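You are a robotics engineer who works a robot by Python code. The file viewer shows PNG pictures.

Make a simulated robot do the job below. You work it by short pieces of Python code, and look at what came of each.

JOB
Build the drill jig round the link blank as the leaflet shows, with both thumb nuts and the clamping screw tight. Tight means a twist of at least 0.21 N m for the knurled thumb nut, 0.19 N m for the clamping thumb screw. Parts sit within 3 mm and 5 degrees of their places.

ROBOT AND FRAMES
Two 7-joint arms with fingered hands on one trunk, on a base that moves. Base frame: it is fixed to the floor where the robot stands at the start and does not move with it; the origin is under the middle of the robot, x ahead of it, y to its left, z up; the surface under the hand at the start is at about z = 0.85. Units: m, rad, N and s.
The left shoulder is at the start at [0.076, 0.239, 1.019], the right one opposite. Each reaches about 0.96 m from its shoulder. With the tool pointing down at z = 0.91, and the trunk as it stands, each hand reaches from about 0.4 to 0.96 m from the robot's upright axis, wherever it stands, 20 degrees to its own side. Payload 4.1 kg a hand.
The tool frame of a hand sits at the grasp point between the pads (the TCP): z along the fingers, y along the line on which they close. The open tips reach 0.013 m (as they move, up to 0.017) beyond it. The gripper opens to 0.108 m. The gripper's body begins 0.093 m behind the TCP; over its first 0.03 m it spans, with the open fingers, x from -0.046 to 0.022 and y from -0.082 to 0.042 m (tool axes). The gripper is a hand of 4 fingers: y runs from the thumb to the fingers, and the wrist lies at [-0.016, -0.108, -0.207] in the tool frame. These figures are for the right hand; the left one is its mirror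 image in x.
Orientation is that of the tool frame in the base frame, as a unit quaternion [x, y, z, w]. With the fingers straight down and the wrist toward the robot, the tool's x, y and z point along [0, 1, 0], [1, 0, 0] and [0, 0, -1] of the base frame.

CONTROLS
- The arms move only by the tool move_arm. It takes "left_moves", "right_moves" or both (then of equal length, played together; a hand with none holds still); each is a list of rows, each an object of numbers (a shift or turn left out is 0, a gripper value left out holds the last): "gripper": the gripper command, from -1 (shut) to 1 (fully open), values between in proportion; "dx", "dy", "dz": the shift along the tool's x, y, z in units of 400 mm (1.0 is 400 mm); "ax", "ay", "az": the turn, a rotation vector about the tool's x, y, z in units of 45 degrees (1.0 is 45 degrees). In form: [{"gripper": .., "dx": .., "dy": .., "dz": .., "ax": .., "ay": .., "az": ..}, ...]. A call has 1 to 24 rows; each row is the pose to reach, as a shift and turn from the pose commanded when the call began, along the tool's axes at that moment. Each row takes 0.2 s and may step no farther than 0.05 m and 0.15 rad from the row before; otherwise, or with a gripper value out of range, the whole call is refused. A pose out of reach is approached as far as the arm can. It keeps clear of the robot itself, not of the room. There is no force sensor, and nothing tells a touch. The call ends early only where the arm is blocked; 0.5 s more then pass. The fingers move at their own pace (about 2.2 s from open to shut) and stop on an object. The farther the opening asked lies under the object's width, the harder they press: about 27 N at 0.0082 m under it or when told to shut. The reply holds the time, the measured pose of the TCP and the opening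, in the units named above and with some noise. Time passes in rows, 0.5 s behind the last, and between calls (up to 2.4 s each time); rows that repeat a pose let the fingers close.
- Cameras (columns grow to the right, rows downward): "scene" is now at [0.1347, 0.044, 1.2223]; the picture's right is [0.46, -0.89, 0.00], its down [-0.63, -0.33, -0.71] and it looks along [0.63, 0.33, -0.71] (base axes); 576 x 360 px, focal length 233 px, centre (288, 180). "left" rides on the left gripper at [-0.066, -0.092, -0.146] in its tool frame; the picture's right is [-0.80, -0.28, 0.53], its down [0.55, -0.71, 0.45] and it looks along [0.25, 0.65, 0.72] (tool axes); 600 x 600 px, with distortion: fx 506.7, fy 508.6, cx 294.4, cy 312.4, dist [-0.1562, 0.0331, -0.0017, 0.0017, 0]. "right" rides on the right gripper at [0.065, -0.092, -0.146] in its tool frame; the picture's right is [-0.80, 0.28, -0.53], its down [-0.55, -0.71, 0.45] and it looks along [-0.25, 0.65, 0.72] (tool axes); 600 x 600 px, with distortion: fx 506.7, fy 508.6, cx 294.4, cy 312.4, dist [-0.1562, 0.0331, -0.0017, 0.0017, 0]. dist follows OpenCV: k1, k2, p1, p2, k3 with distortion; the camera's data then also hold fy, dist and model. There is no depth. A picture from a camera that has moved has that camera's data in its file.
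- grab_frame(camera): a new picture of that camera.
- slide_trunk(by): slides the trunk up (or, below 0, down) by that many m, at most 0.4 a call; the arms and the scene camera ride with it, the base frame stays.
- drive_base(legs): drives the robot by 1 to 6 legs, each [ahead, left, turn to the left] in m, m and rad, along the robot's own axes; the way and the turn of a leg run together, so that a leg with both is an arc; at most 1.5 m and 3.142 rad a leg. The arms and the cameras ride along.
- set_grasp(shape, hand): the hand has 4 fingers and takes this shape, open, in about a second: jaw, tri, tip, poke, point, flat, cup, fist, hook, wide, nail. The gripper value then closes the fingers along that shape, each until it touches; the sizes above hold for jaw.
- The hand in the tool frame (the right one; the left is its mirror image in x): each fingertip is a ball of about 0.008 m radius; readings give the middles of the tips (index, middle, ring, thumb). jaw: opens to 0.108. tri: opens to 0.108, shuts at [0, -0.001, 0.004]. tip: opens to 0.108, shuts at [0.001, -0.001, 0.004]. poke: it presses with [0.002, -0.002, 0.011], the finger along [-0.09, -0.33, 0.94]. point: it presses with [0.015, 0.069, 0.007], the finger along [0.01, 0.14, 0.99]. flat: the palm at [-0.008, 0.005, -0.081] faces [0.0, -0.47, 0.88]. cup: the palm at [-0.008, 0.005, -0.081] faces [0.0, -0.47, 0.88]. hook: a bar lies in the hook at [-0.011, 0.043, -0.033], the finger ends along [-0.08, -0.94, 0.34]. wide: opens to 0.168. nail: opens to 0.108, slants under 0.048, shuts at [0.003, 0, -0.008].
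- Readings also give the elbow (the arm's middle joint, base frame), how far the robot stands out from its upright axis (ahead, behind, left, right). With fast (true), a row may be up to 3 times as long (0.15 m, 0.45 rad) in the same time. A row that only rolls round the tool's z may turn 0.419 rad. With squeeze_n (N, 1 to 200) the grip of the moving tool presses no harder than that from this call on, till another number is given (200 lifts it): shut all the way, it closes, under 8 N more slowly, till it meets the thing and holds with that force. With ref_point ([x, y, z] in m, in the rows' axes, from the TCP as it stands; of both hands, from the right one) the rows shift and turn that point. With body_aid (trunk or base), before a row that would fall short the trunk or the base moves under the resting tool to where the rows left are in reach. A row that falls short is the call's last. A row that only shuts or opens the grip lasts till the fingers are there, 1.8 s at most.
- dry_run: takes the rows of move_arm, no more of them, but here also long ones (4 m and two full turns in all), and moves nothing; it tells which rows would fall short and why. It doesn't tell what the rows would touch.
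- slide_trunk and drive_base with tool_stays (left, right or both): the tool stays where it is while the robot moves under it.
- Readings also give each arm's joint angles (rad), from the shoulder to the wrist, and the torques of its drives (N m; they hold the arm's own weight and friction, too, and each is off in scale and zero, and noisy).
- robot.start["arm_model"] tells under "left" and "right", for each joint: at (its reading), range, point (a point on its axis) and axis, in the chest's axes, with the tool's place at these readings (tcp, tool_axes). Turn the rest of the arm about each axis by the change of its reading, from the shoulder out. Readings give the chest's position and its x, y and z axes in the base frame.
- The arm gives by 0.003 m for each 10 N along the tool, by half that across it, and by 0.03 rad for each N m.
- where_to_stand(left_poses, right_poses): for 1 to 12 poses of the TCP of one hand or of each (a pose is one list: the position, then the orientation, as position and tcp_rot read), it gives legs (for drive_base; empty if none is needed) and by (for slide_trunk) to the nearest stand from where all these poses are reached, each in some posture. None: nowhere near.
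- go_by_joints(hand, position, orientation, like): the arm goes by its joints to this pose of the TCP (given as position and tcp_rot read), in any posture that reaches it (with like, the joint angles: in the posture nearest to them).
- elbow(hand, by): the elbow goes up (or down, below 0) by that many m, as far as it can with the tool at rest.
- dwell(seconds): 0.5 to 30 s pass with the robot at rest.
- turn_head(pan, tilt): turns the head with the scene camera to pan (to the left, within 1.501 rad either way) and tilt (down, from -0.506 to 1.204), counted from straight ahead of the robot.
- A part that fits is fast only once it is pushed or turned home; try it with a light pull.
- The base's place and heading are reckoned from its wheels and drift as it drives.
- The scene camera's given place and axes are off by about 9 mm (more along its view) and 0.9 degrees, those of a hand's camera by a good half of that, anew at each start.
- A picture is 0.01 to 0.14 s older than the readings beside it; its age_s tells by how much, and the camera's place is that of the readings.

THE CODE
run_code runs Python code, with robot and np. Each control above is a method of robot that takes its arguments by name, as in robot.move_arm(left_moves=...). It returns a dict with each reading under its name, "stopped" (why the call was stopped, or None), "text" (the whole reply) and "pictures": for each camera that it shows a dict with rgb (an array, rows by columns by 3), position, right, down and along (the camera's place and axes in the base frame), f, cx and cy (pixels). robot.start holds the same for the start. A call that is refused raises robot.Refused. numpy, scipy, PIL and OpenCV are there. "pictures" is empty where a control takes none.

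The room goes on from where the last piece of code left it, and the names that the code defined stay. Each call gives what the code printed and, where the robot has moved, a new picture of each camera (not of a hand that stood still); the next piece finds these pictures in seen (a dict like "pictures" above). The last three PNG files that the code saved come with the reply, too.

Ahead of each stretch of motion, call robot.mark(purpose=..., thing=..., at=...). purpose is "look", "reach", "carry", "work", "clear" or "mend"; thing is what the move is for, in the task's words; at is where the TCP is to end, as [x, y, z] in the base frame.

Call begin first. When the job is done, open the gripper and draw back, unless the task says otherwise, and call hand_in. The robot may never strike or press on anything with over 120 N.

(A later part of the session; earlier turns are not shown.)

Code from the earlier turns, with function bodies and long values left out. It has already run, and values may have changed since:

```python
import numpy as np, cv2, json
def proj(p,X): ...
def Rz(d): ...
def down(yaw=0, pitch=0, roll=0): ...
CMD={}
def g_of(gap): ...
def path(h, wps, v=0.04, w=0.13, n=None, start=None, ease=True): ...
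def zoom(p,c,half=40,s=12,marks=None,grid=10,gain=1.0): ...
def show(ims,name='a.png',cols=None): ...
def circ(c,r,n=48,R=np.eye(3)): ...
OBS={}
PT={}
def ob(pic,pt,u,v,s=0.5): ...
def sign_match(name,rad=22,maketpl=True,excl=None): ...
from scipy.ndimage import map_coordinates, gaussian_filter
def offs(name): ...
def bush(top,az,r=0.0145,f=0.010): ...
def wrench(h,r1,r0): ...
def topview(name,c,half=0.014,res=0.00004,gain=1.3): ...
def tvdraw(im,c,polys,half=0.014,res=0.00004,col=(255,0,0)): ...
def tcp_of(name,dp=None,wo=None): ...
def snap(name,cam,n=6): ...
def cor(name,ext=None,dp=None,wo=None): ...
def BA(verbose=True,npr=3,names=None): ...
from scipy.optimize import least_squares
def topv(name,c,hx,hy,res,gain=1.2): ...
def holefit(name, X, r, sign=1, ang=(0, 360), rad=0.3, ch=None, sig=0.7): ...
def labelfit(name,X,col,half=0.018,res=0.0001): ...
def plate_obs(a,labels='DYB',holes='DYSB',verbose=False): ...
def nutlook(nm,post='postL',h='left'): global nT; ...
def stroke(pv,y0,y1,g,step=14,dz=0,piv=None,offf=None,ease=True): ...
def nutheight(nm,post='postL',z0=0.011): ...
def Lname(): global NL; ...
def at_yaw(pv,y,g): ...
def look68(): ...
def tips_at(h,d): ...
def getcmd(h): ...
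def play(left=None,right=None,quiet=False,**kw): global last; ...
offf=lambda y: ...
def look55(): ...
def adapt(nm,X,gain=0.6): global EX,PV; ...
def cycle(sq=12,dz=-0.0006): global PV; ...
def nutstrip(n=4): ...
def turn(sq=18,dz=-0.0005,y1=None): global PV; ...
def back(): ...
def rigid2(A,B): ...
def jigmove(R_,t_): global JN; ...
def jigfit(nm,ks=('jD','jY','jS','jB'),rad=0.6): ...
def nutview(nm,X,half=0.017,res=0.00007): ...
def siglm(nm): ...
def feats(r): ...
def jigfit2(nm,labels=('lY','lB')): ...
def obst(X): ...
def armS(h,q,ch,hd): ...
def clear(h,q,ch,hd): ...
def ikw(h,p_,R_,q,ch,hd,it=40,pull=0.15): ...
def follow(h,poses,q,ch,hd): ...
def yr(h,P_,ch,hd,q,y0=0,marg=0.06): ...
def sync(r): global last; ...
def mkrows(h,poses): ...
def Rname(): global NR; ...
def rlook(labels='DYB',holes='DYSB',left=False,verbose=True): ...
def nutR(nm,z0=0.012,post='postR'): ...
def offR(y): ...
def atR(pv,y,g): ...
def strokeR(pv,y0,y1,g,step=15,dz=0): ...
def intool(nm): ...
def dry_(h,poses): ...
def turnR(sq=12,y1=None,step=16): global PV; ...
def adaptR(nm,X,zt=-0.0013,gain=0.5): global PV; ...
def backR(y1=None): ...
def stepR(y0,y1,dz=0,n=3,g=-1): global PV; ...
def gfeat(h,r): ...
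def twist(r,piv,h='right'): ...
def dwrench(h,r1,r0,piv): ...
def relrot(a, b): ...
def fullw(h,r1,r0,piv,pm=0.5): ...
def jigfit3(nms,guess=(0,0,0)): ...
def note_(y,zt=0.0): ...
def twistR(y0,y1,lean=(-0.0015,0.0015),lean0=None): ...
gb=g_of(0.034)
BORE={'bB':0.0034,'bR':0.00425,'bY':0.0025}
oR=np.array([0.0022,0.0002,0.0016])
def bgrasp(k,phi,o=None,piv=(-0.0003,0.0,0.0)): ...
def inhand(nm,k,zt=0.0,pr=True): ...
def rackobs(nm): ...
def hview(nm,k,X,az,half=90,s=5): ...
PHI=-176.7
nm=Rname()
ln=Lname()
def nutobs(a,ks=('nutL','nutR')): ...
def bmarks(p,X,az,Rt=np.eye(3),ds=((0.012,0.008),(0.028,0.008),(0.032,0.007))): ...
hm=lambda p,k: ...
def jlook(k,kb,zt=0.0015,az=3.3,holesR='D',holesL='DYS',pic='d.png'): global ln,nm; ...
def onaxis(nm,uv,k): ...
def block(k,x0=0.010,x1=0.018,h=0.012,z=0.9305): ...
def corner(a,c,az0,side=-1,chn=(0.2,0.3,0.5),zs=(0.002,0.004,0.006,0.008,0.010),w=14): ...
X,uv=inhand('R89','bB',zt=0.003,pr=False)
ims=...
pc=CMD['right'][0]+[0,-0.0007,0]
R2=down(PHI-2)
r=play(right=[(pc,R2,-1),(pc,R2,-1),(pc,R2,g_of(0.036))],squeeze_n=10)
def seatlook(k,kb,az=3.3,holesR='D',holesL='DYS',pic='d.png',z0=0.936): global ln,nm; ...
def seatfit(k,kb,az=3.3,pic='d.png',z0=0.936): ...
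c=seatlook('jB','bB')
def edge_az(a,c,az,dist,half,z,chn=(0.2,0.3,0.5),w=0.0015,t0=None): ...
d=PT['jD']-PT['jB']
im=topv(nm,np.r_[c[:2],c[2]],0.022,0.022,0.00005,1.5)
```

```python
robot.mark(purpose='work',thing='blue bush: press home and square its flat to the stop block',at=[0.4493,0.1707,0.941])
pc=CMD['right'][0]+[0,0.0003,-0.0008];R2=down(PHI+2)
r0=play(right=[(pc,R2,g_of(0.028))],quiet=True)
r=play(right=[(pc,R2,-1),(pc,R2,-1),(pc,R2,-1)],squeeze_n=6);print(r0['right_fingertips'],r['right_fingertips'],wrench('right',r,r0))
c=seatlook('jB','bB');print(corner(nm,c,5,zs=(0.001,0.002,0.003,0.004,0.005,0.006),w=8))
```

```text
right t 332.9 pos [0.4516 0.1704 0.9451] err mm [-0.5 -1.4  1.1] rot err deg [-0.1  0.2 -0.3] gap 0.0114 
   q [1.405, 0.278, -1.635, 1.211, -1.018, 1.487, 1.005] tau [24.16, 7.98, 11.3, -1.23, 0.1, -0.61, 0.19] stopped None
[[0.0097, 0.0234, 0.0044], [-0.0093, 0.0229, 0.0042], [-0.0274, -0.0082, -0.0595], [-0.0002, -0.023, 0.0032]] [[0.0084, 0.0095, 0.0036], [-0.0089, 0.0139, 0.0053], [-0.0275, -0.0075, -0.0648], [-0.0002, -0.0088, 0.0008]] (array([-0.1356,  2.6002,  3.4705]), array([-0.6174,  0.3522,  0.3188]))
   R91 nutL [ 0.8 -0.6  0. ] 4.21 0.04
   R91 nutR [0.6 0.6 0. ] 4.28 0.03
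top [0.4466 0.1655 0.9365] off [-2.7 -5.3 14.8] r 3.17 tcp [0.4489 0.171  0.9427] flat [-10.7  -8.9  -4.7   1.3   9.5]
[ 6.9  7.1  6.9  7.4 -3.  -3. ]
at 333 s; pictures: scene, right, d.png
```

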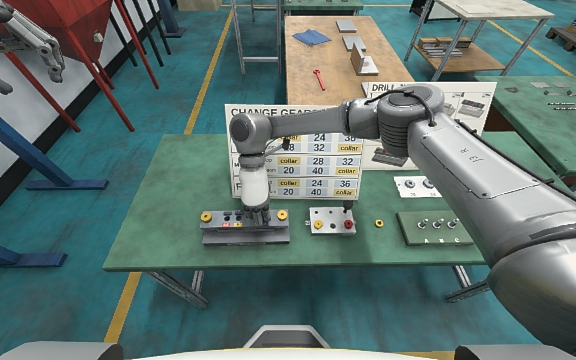

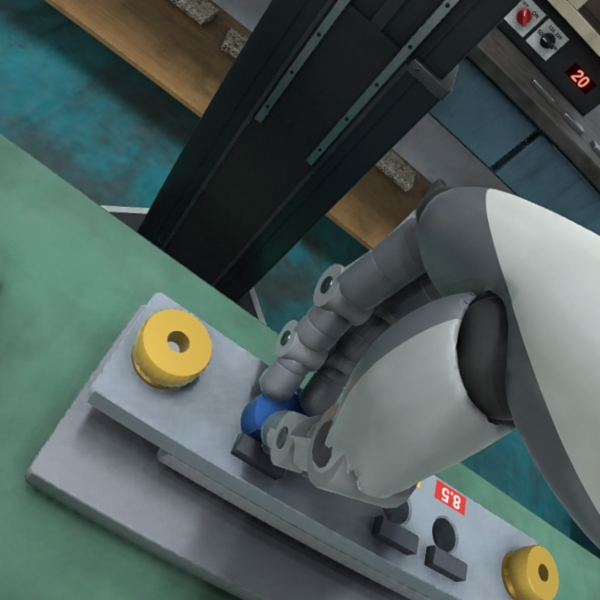

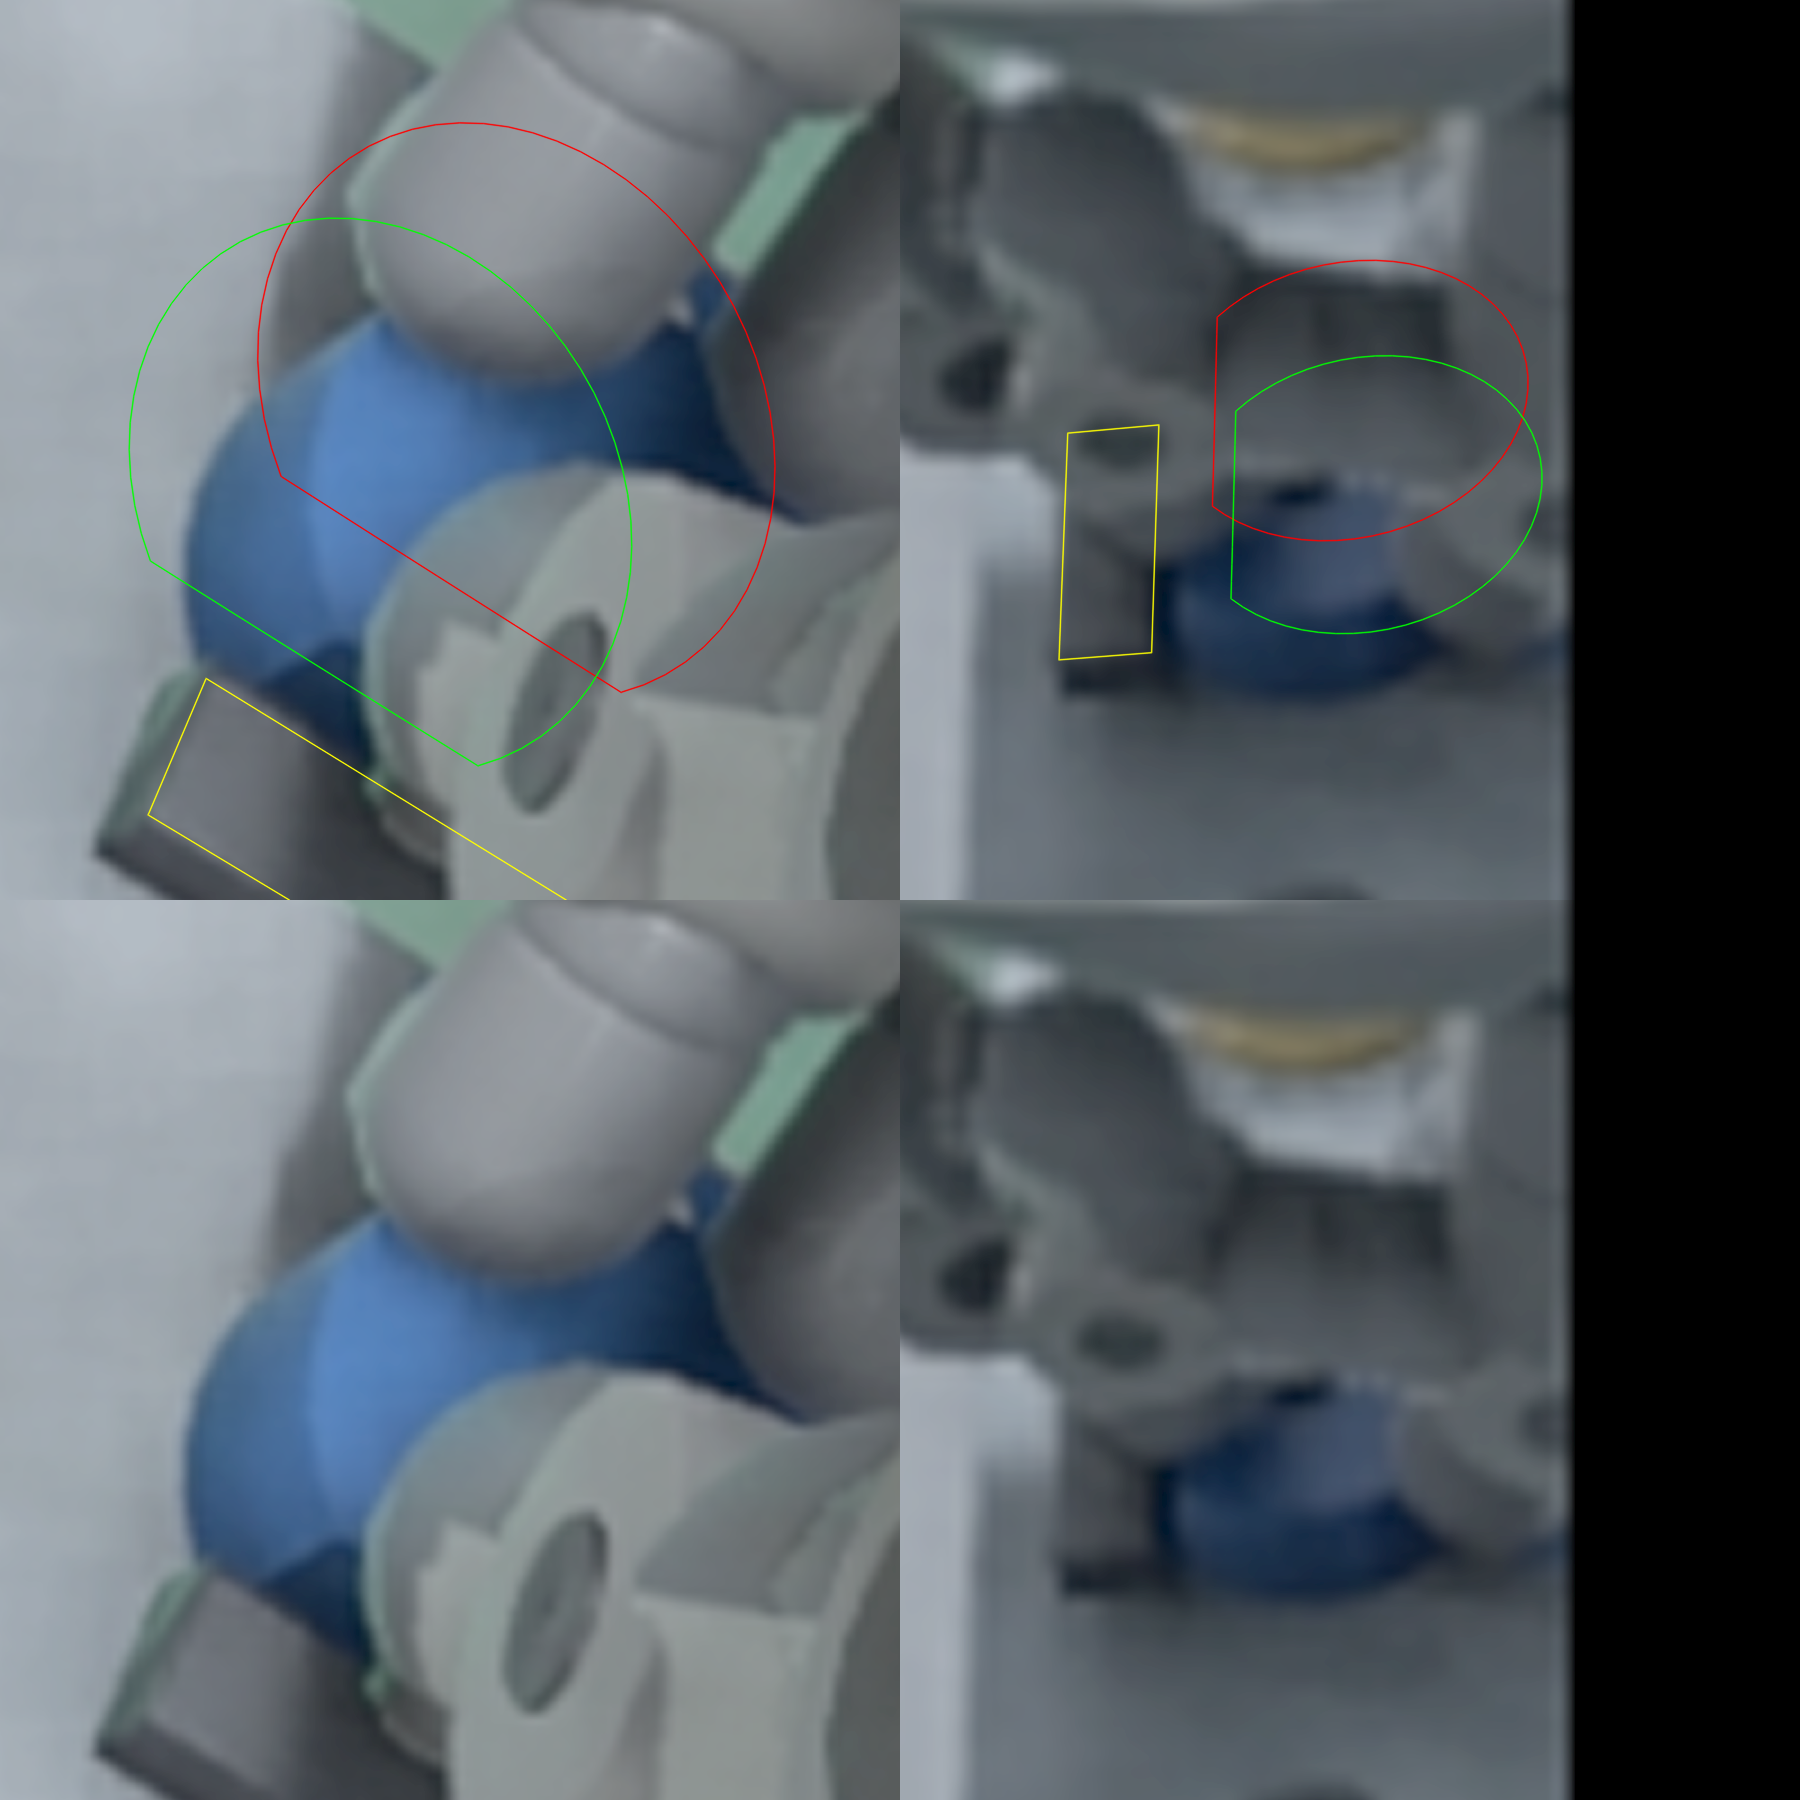

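```python
cB=np.array([0.4492,0.1706,0.9345])
def flatlook(a,c0,az=3.3,pic='e.png',chn=(0.2,0.3,0.5)):
    im=topv(a,c0,0.022,0.022,0.00005,1.6)
    print(a,'corner',corner(a,c0,az+2,zs=(0.0005,0.001,0.002,0.003,0.004,0.005),w=9,chn=chn))
    p=cor(a);o=np.array(p['position']);lo=[o+(q-o)*(c0[2]-o[2])/(q[2]-o[2]) for q in bush(c0-[0,0,0.012],az,0.013,0.0095)]
    show([tvdraw(im,c0,[bush(c0,az,0.013,0.0095),np.array(lo)],0.022,0.00005),im],pic)
flatlook(nm,cB)
```

```text
R91 corner [8.8 8.4 8.3 8.4 8.4 8.4]
at 333 s; pictures: e.png
```

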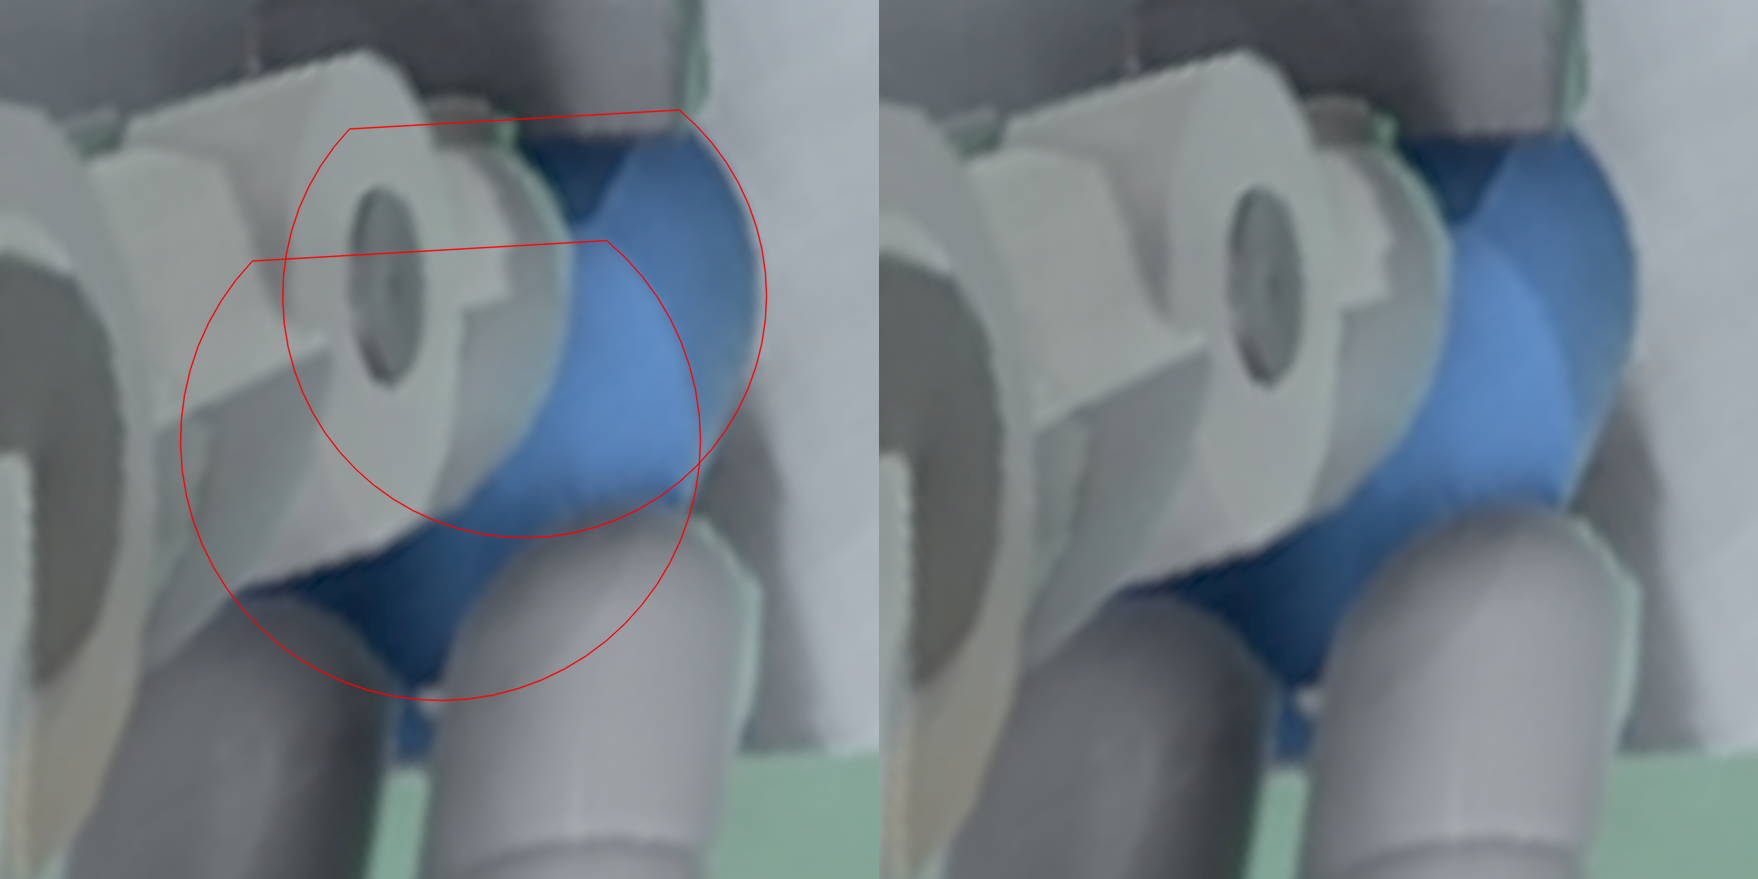

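```python
pc=CMD['right'][0]+[0,0,-0.001]
P=[(pc,down(PHI+2),-1),(pc,down(PHI-0.5),-1),(pc,down(PHI-3),-1)]
r=play(right=P,squeeze_n=6);print(r['right_fingertips'],wrench('right',r,r0))
def rsnap(holesR='D'):
    global nm
    robot.grab_frame(camera='right');nm=Rname();snap(nm,'right');g2=plate_obs(nm,'',holesR);g3=nutobs(nm);BA(verbose=False);print(nm,g2,g3,np.round(tcp_of(nm)[0],4),np.round(offs(nm)*1e3,1))
rsnap();flatlook(nm,cB)
```

```text
right t 333.8 pos [0.452  0.1709 0.9453] err mm [-0.1 -0.9  2.3] rot err deg [-0.3 -0.   0.3] gap 0.0094 
   q [1.396, 0.295, -1.628, 1.227, -1.011, 1.452, 1.07] tau [22.6, 7.15, 10.69, -1.63, -0.27, -0.93, 0.0] stopped None
[[0.0089, 0.0112, 0.004], [-0.0089, 0.0139, 0.0053], [-0.0267, -0.0054, -0.0706], [0.0012, -0.0085, 0.0019]] (array([-1.0784,  1.0575,  7.5828]), array([-0.5049,  0.0409,  0.1628]))
   R92 nutL [-0.4  0.3  0. ] 4.24 0.03
   R92 nutR [-1.  -0.2  0. ] 4.33 0.01
R92 ['jD'] ['nutL', 'nutR'] [0.4491 0.1712 0.9432] [ 2.9  0.6 -0.1]
R92 corner [6.6 6.6 6.5 6.5 6.6 6.5]
at 334 s; pictures: scene, right, e.png
```

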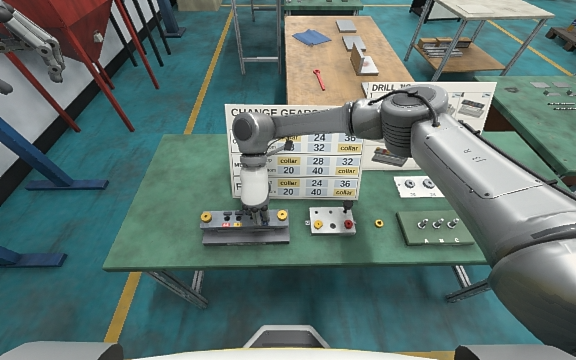

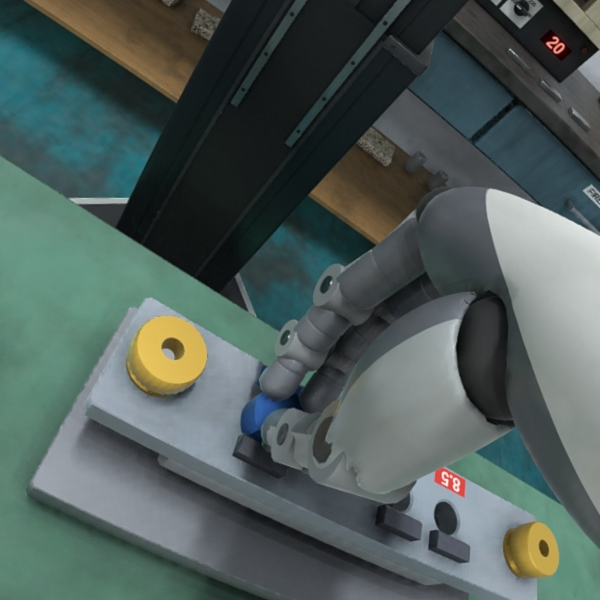

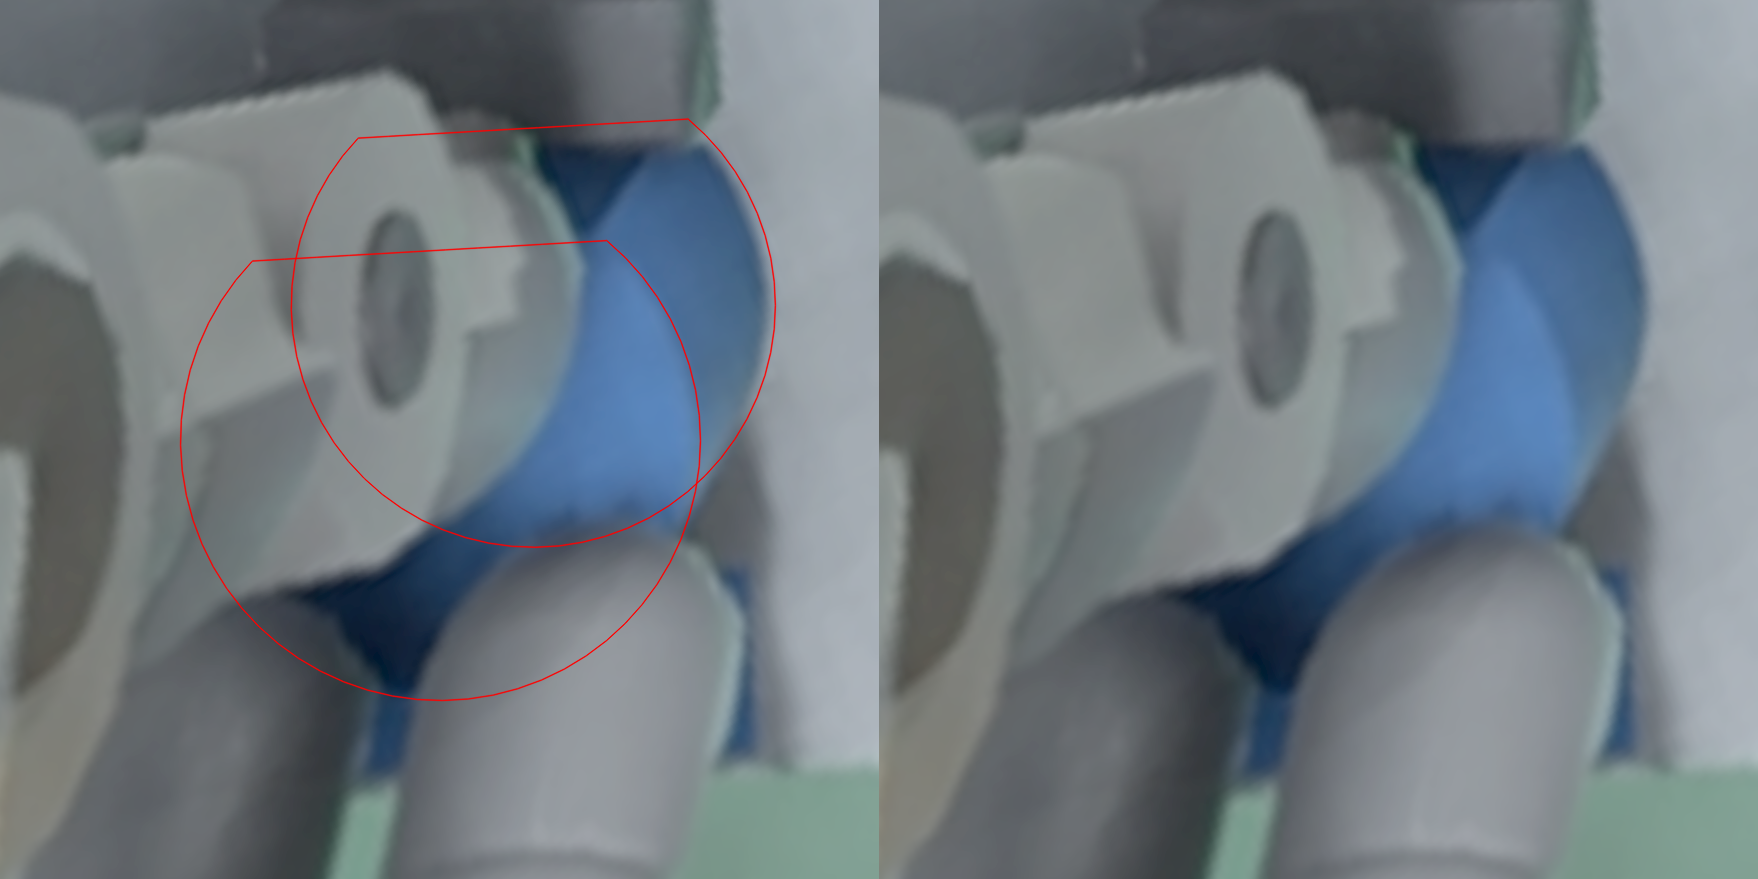

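```python
r=play(right=[(pc,down(PHI-4.5),-1),(pc,down(PHI-5.8),-1)],squeeze_n=6);print(r['right_fingertips'],wrench('right',r,r0))
rsnap();flatlook(nm,cB)
```

```text
right t 334.7 pos [0.451  0.1729 0.9448] err mm [-1.1  1.1  1.8] rot err deg [-0.2 -0.1  0.1] gap 0.009 
   q [1.389, 0.309, -1.623, 1.239, -1.004, 1.426, 1.11] tau [23.02, 7.32, 10.31, -1.03, 0.03, -0.77, 0.15] stopped None
[[0.0089, 0.0112, 0.004], [-0.0089, 0.0139, 0.0053], [-0.0267, -0.0054, -0.0706], [0.0012, -0.0085, 0.0019]] (array([0.8374, 2.0701, 6.1988]), array([-0.6529,  0.25  ,  0.3723]))
   R93 nutL [-0.5  0.5  0. ] 4.22 0.02
   R93 nutR [-0.8  0.1  0. ] 4.32 0.03
R93 ['jD'] ['nutL', 'nutR'] [0.4492 0.1713 0.9436] [ 2.9  0.5 -0.6]
R93 corner [6.1 6.1 6.2 6.2 6.1 6.2]
at 335 s; pictures: scene, right, e.png
```

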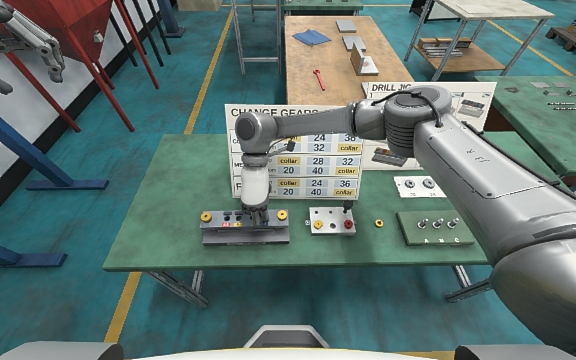

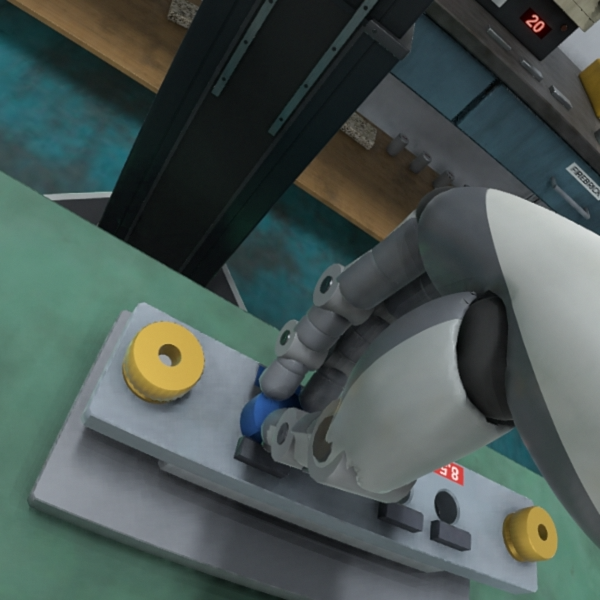

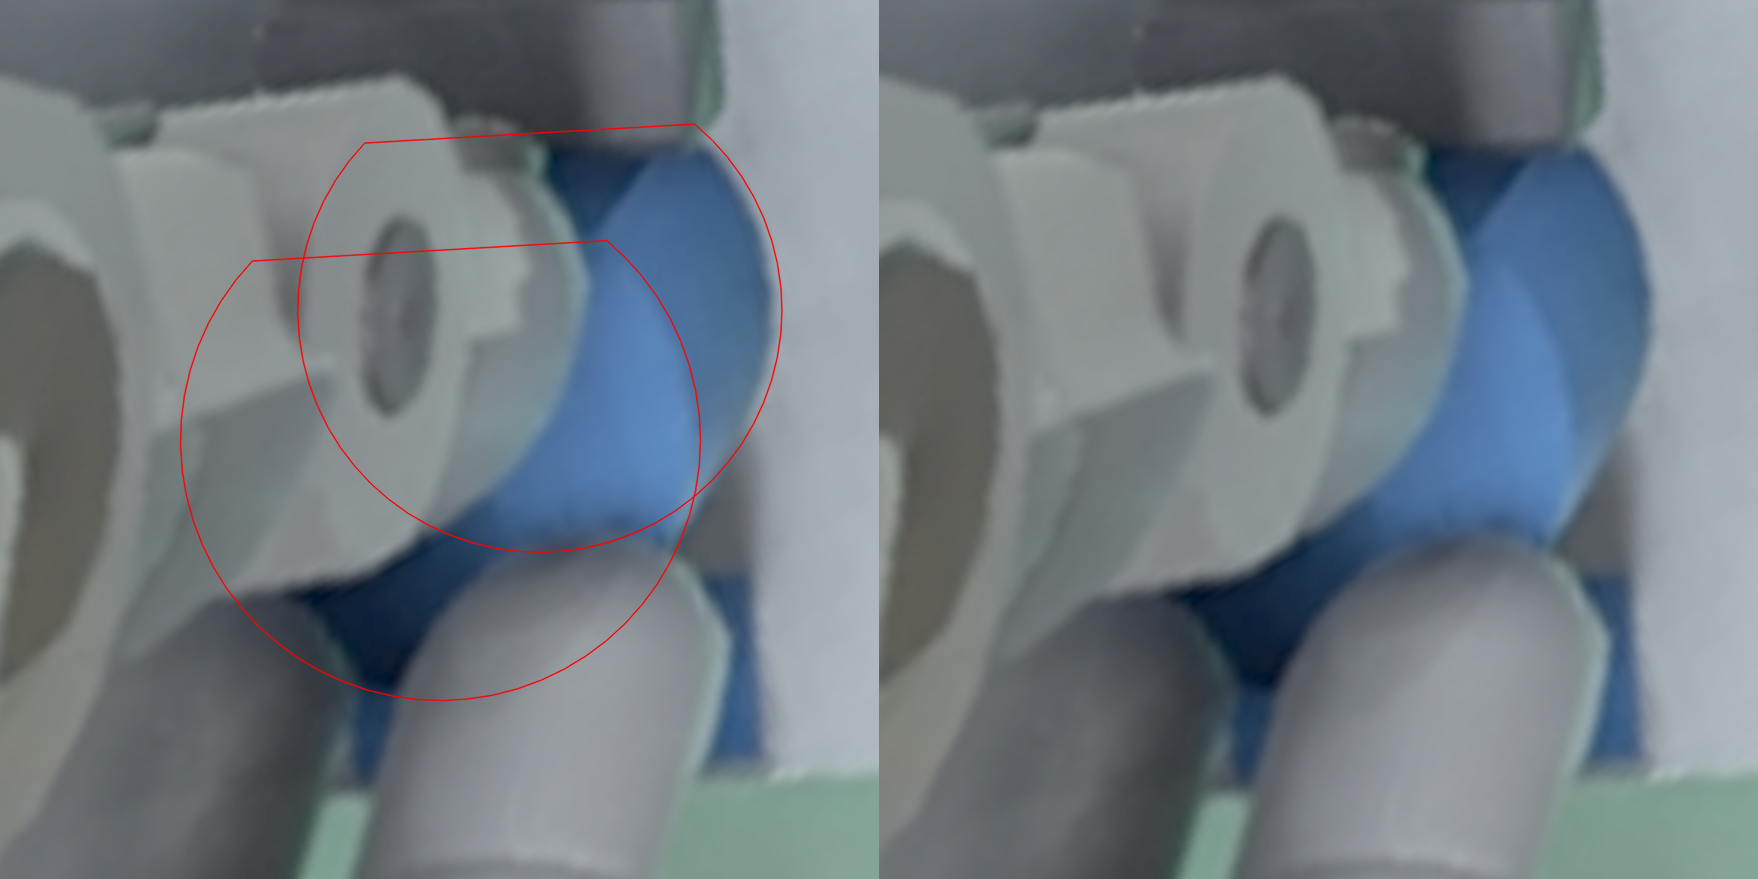

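```python
robot.mark(purpose='clear',thing='blue bush',at=[0.449,0.168,0.965])
Rc=CMD['right'][1]
P=[(pc+[0,0,0.004],Rc,-1),(pc+[0,0,0.010],Rc,-1),(pc+[0,-0.001,0.017],down(PHI),g_of(0.02)),(pc+[0,-0.003,0.022],down(PHI+6),gb)]
r=play(right=P,squeeze_n=10);print(r['right_fingertips'])
c=seatlook('jB','bB');print('flat',edge_az(nm,c,4,0.0095,0.007,c[2],t0=(-0.008,0.002)))
flatlook(nm,c)
```

```text
right t 335.9 pos [0.4538 0.1688 0.964 ] err mm [ 1.7  0.  -1. ] rot err deg [-0.3  0.2  0.2] gap 0.0282 
   q [1.44, 0.279, -1.625, 1.225, -1.016, 1.539, 0.967] tau [25.9, 7.04, 13.28, -1.02, 0.96, 0.12, 0.3] stopped None
[[0.0085, 0.0235, 0.0048], [-0.0099, 0.0246, 0.0039], [-0.0273, -0.0082, -0.0602], [-0.0011, -0.024, 0.0047]]
   R94 nutR [0.  0.3 0. ] 4.31 0.03
top [0.4494 0.1708 0.9346] off [ 0.   0.1 12.9] r 3.2 tcp [0.4508 0.1691 0.9626] flat [5.5 5.7 5.5 9.7 3.3]
flat (np.float64(5.33), np.float64(9.56), 0.019)
R94 corner [6.1 5.6 5.4 5.6 5.6 5.6]
at 336 s; pictures: scene, right, d.png, e.png
```

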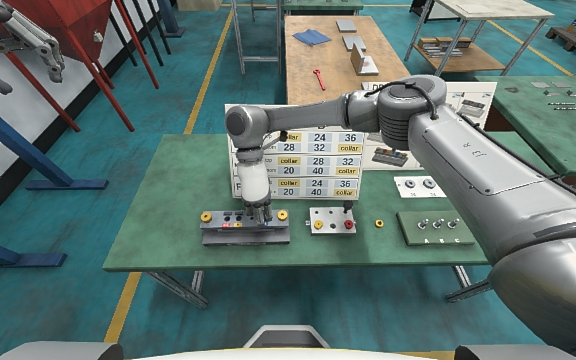

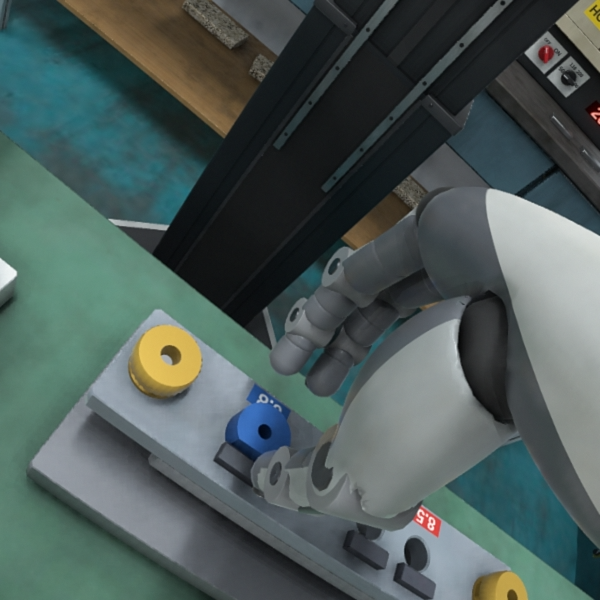

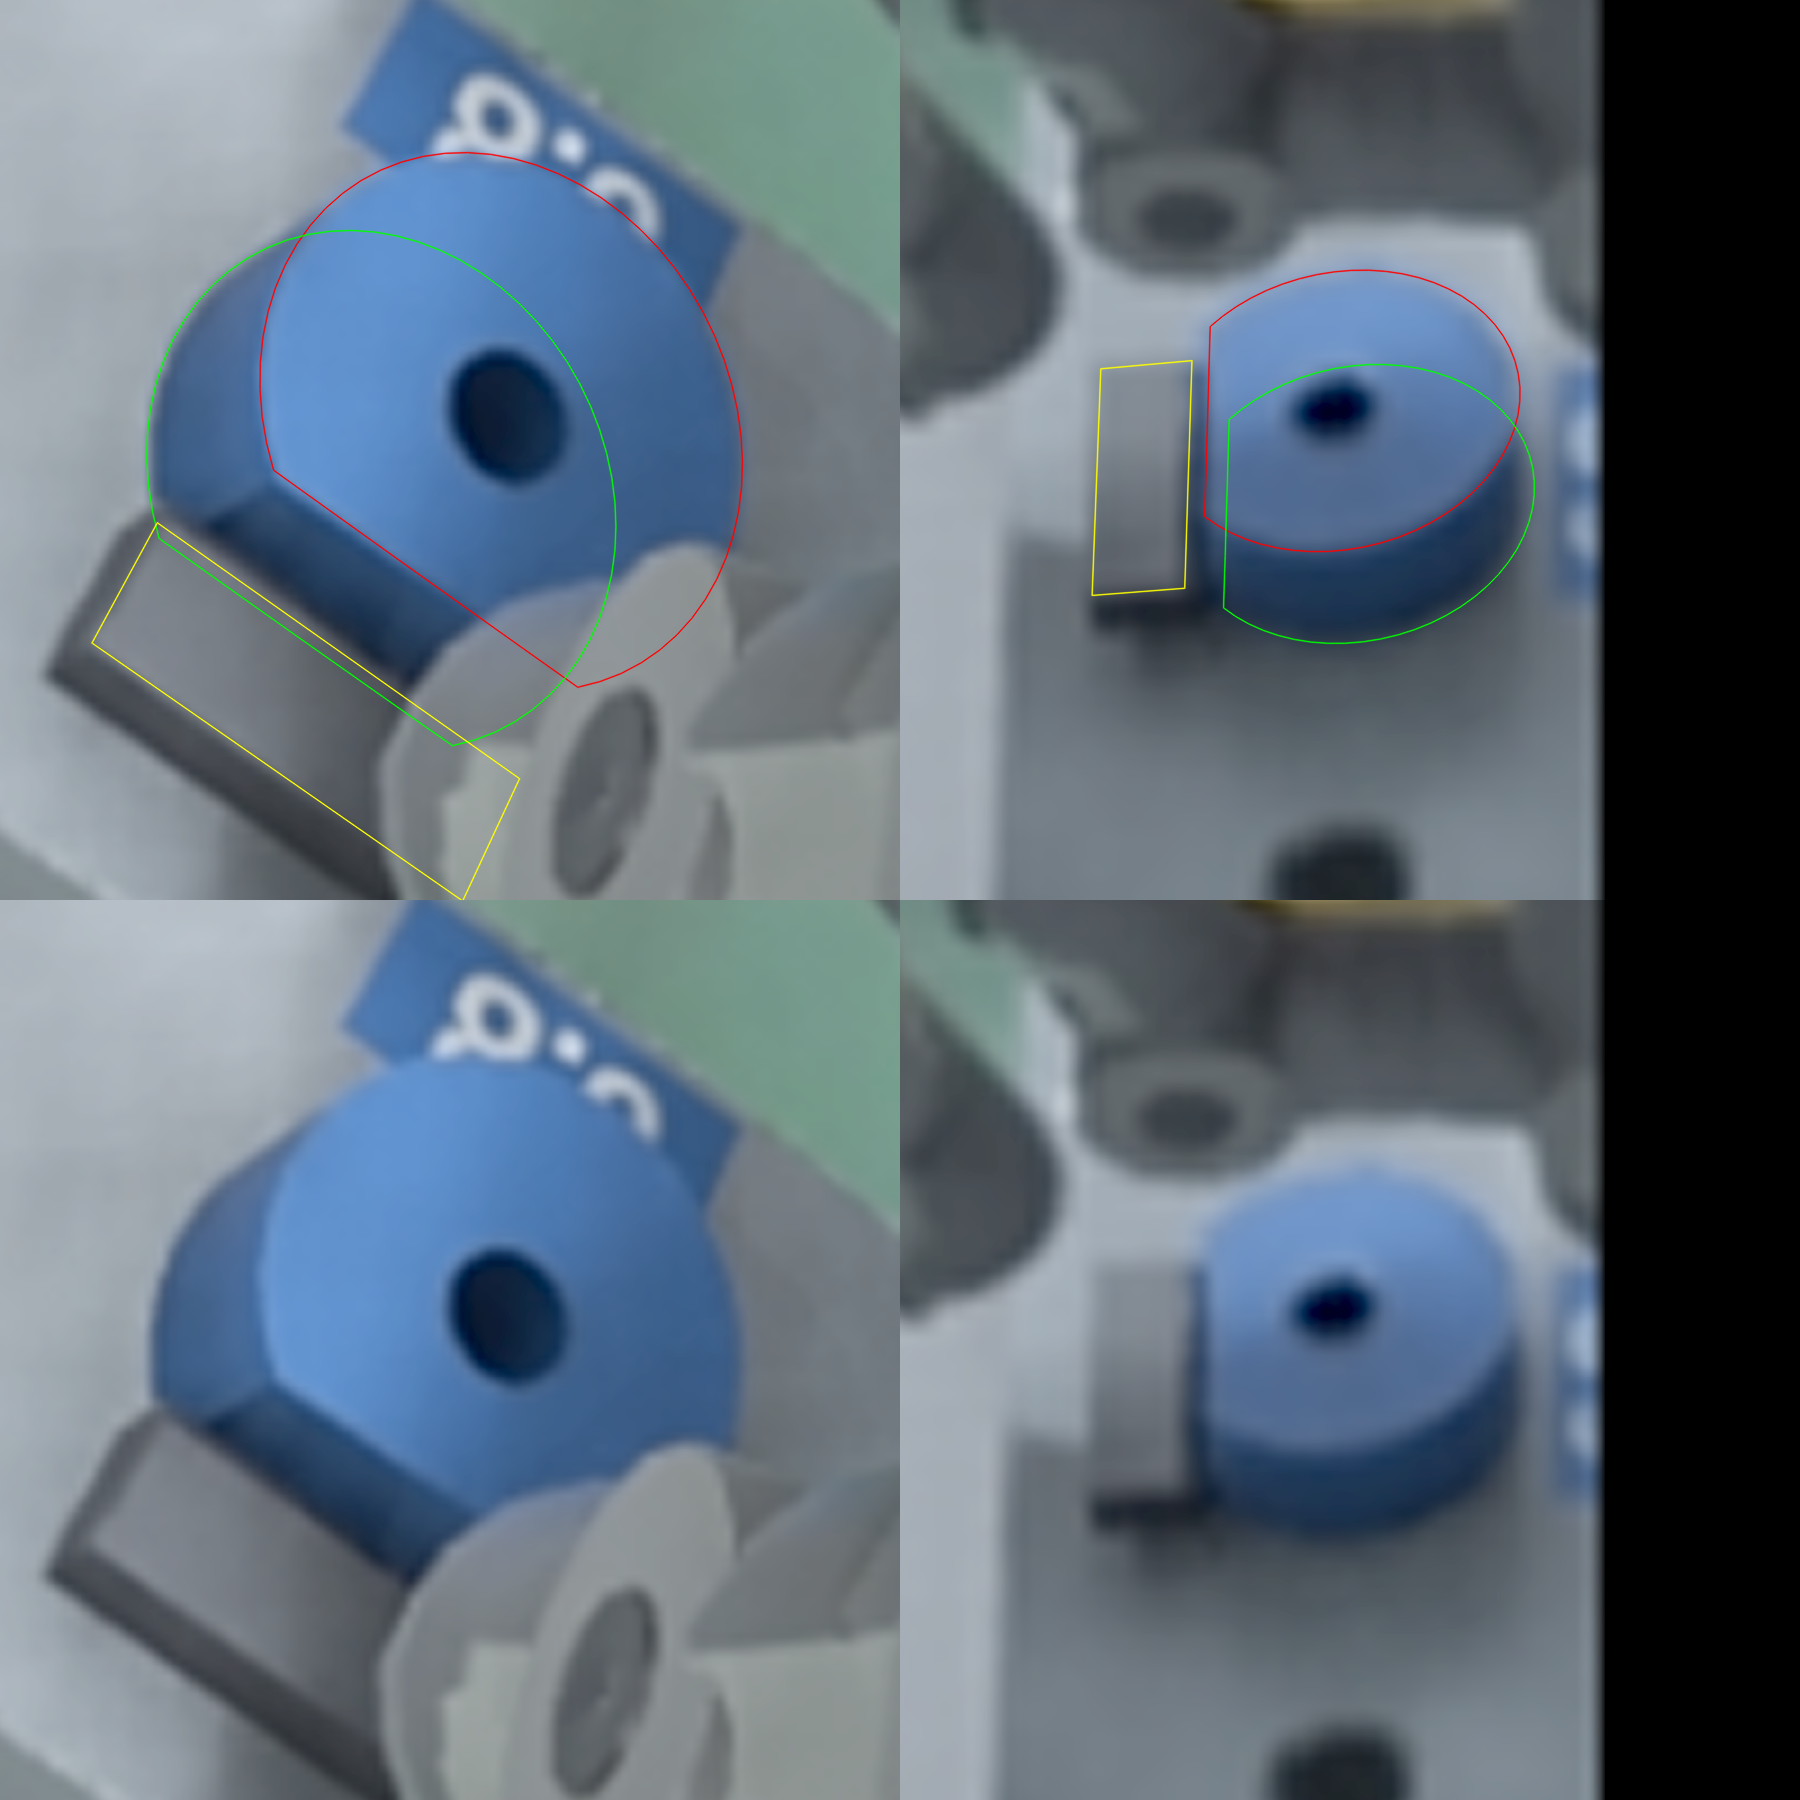

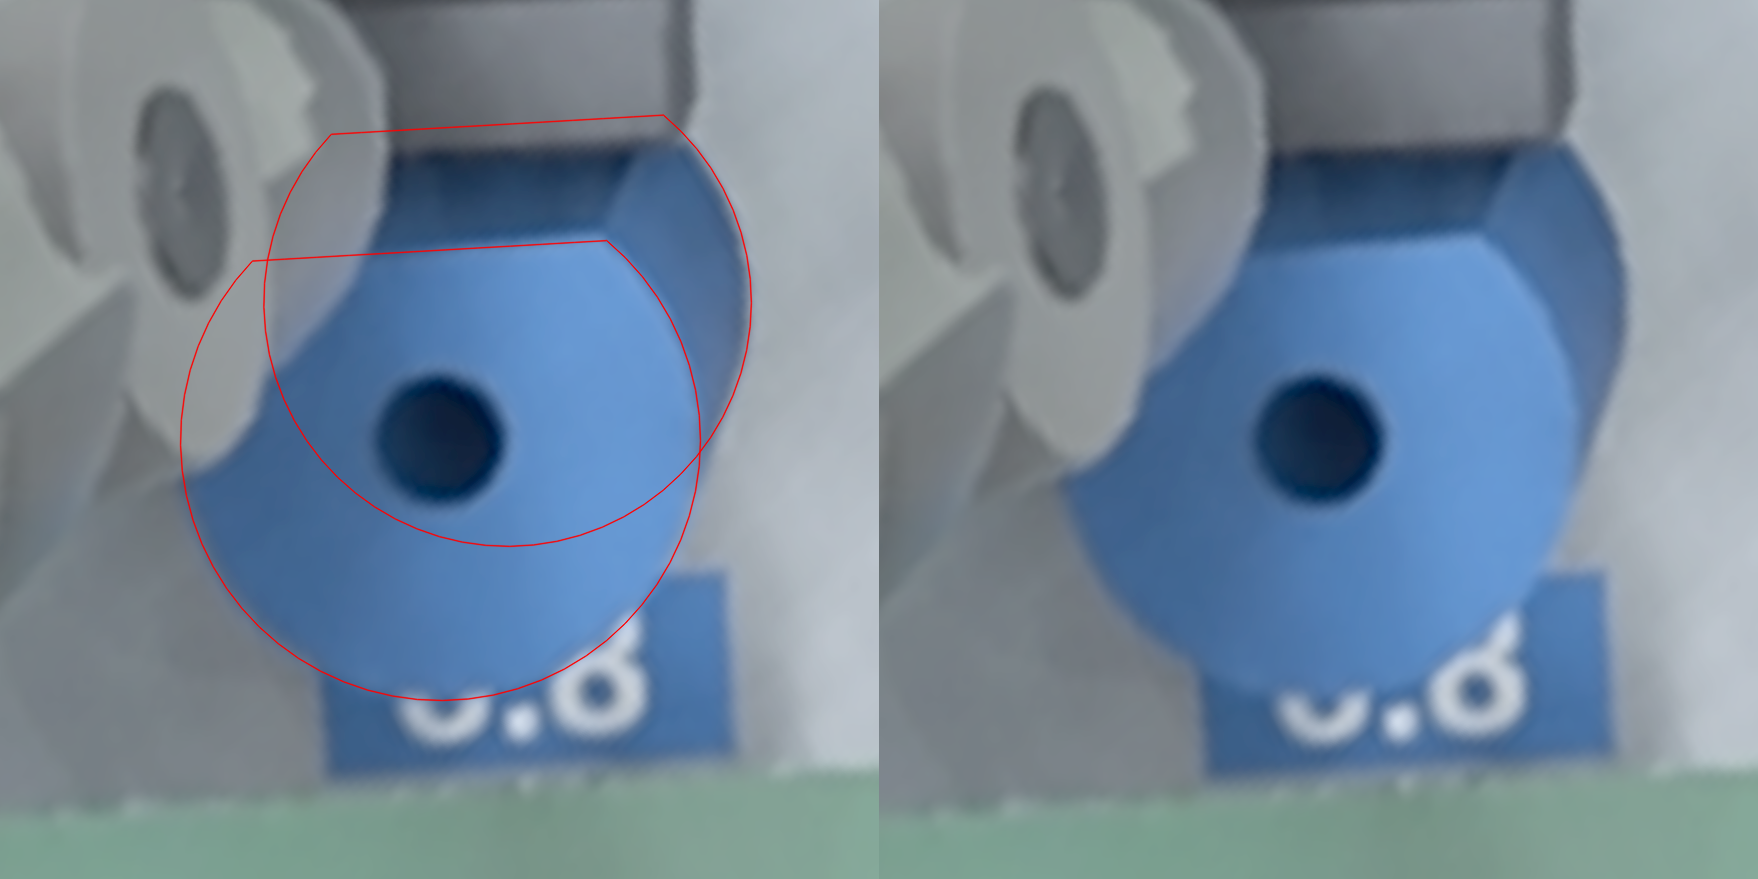

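```python
PT['sB']=c.copy()
robot.mark(purpose='reach',thing='red bush',at=[0.459,-0.0767,0.884])
print(edge_az('R80',PT['bR'],103.5,0.0095,0.007,PT['bR'][2],chn=(1,-0.5,-0.5)),edge_az('R84',PT['bR'],103.5,0.0095,0.007,PT['bR'][2],chn=(1,-0.5,-0.5)))
phR=-76.5;hov=PT['bR']+oR+[0,0,0.030]
P=path('right',[(np.array([0.454,0.10,0.972]),down(-145),gb),(np.array([0.458,-0.01,0.955]),down(-105),gb),(np.array([0.4605,-0.066,0.93]),down(-81),gb),(hov,down(phR),gb)],v=0.03,w=0.14)
dry_('right',P);print(len(P))
r=play(right=P);print(r['right_fingertips'])
def racklook(k,az,others=(),chn=(1,-0.5,-0.5)):
    global nm
    robot.grab_frame(camera='right');nm=Rname();snap(nm,'right');n=sign_match(nm,maketpl=False);OBS.pop((nm,'sgbot1'),None)
    for kk in (k,)+tuple(others):
        X,r_,e,uv=holefit(nm,PT[kk],BORE[kk],rad=0.7);X,r_,e,uv=holefit(nm,X,BORE[kk]*0.95,rad=0.3);print(kk,np.round((X-PT[kk])*1e3,1),round(r_*1e3,2),round(e,2))
        if e<0.1: ob(nm,kk,*uv,0.4)
    rackobs(nm);BA(verbose=False);t,Rt=tcp_of(nm);print(n,'tcp',np.round(t,4),'offs',np.round(offs(nm)*1e3,1),'bush',np.round(PT[k],4),'in tool',np.round(Rt.T@(PT[k]-t)*1e3,1),'flat',edge_az(nm,PT[k],az,0.0095,0.007,PT[k][2],chn=chn))
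    c=PT[k];show([tvdraw(topview(nm,c,0.018,0.00006),c,[bush(c,az,0.013,0.0095),circ(c,BORE[k])],0.018,0.00006),hview(nm,k,c,az,75,4)],'d.png')
racklook('bR',103.5)
```

```text
(np.float64(103.32), np.float64(9.52), 0.031) (np.float64(103.21), np.float64(9.46), 0.016)
14
right t 339.2 pos [ 0.4602 -0.0779  0.9156] err mm [-1.  -1.3  1.2] rot err deg [ 0.1 -0.1  0.1] gap 0.0321 
   q [1.527, 0.634, -1.93, 1.923, -1.862, 1.576, -0.122] tau [23.23, 8.28, 10.78, -0.27, 0.41, 0.39, 0.17] stopped None
[[0.0085, 0.0235, 0.0048], [-0.0098, 0.0251, 0.0038], [-0.0273, -0.0082, -0.0602], [-0.0019, -0.0256, 0.0036]]
bR [-2.2  0.2  0. ] 4.07 0.03
   R95 rkD [-2.3  0.7  0. ]
0 tcp [ 0.4585 -0.0765  0.9129] offs [ 2.7 -0.   1.5] bush [ 0.4589 -0.0767  0.883 ] in tool [ 0.2  0.2 29.9] flat (np.float64(102.91), np.float64(9.58), 0.044)
at 339 s; pictures: scene, right, d.png
```

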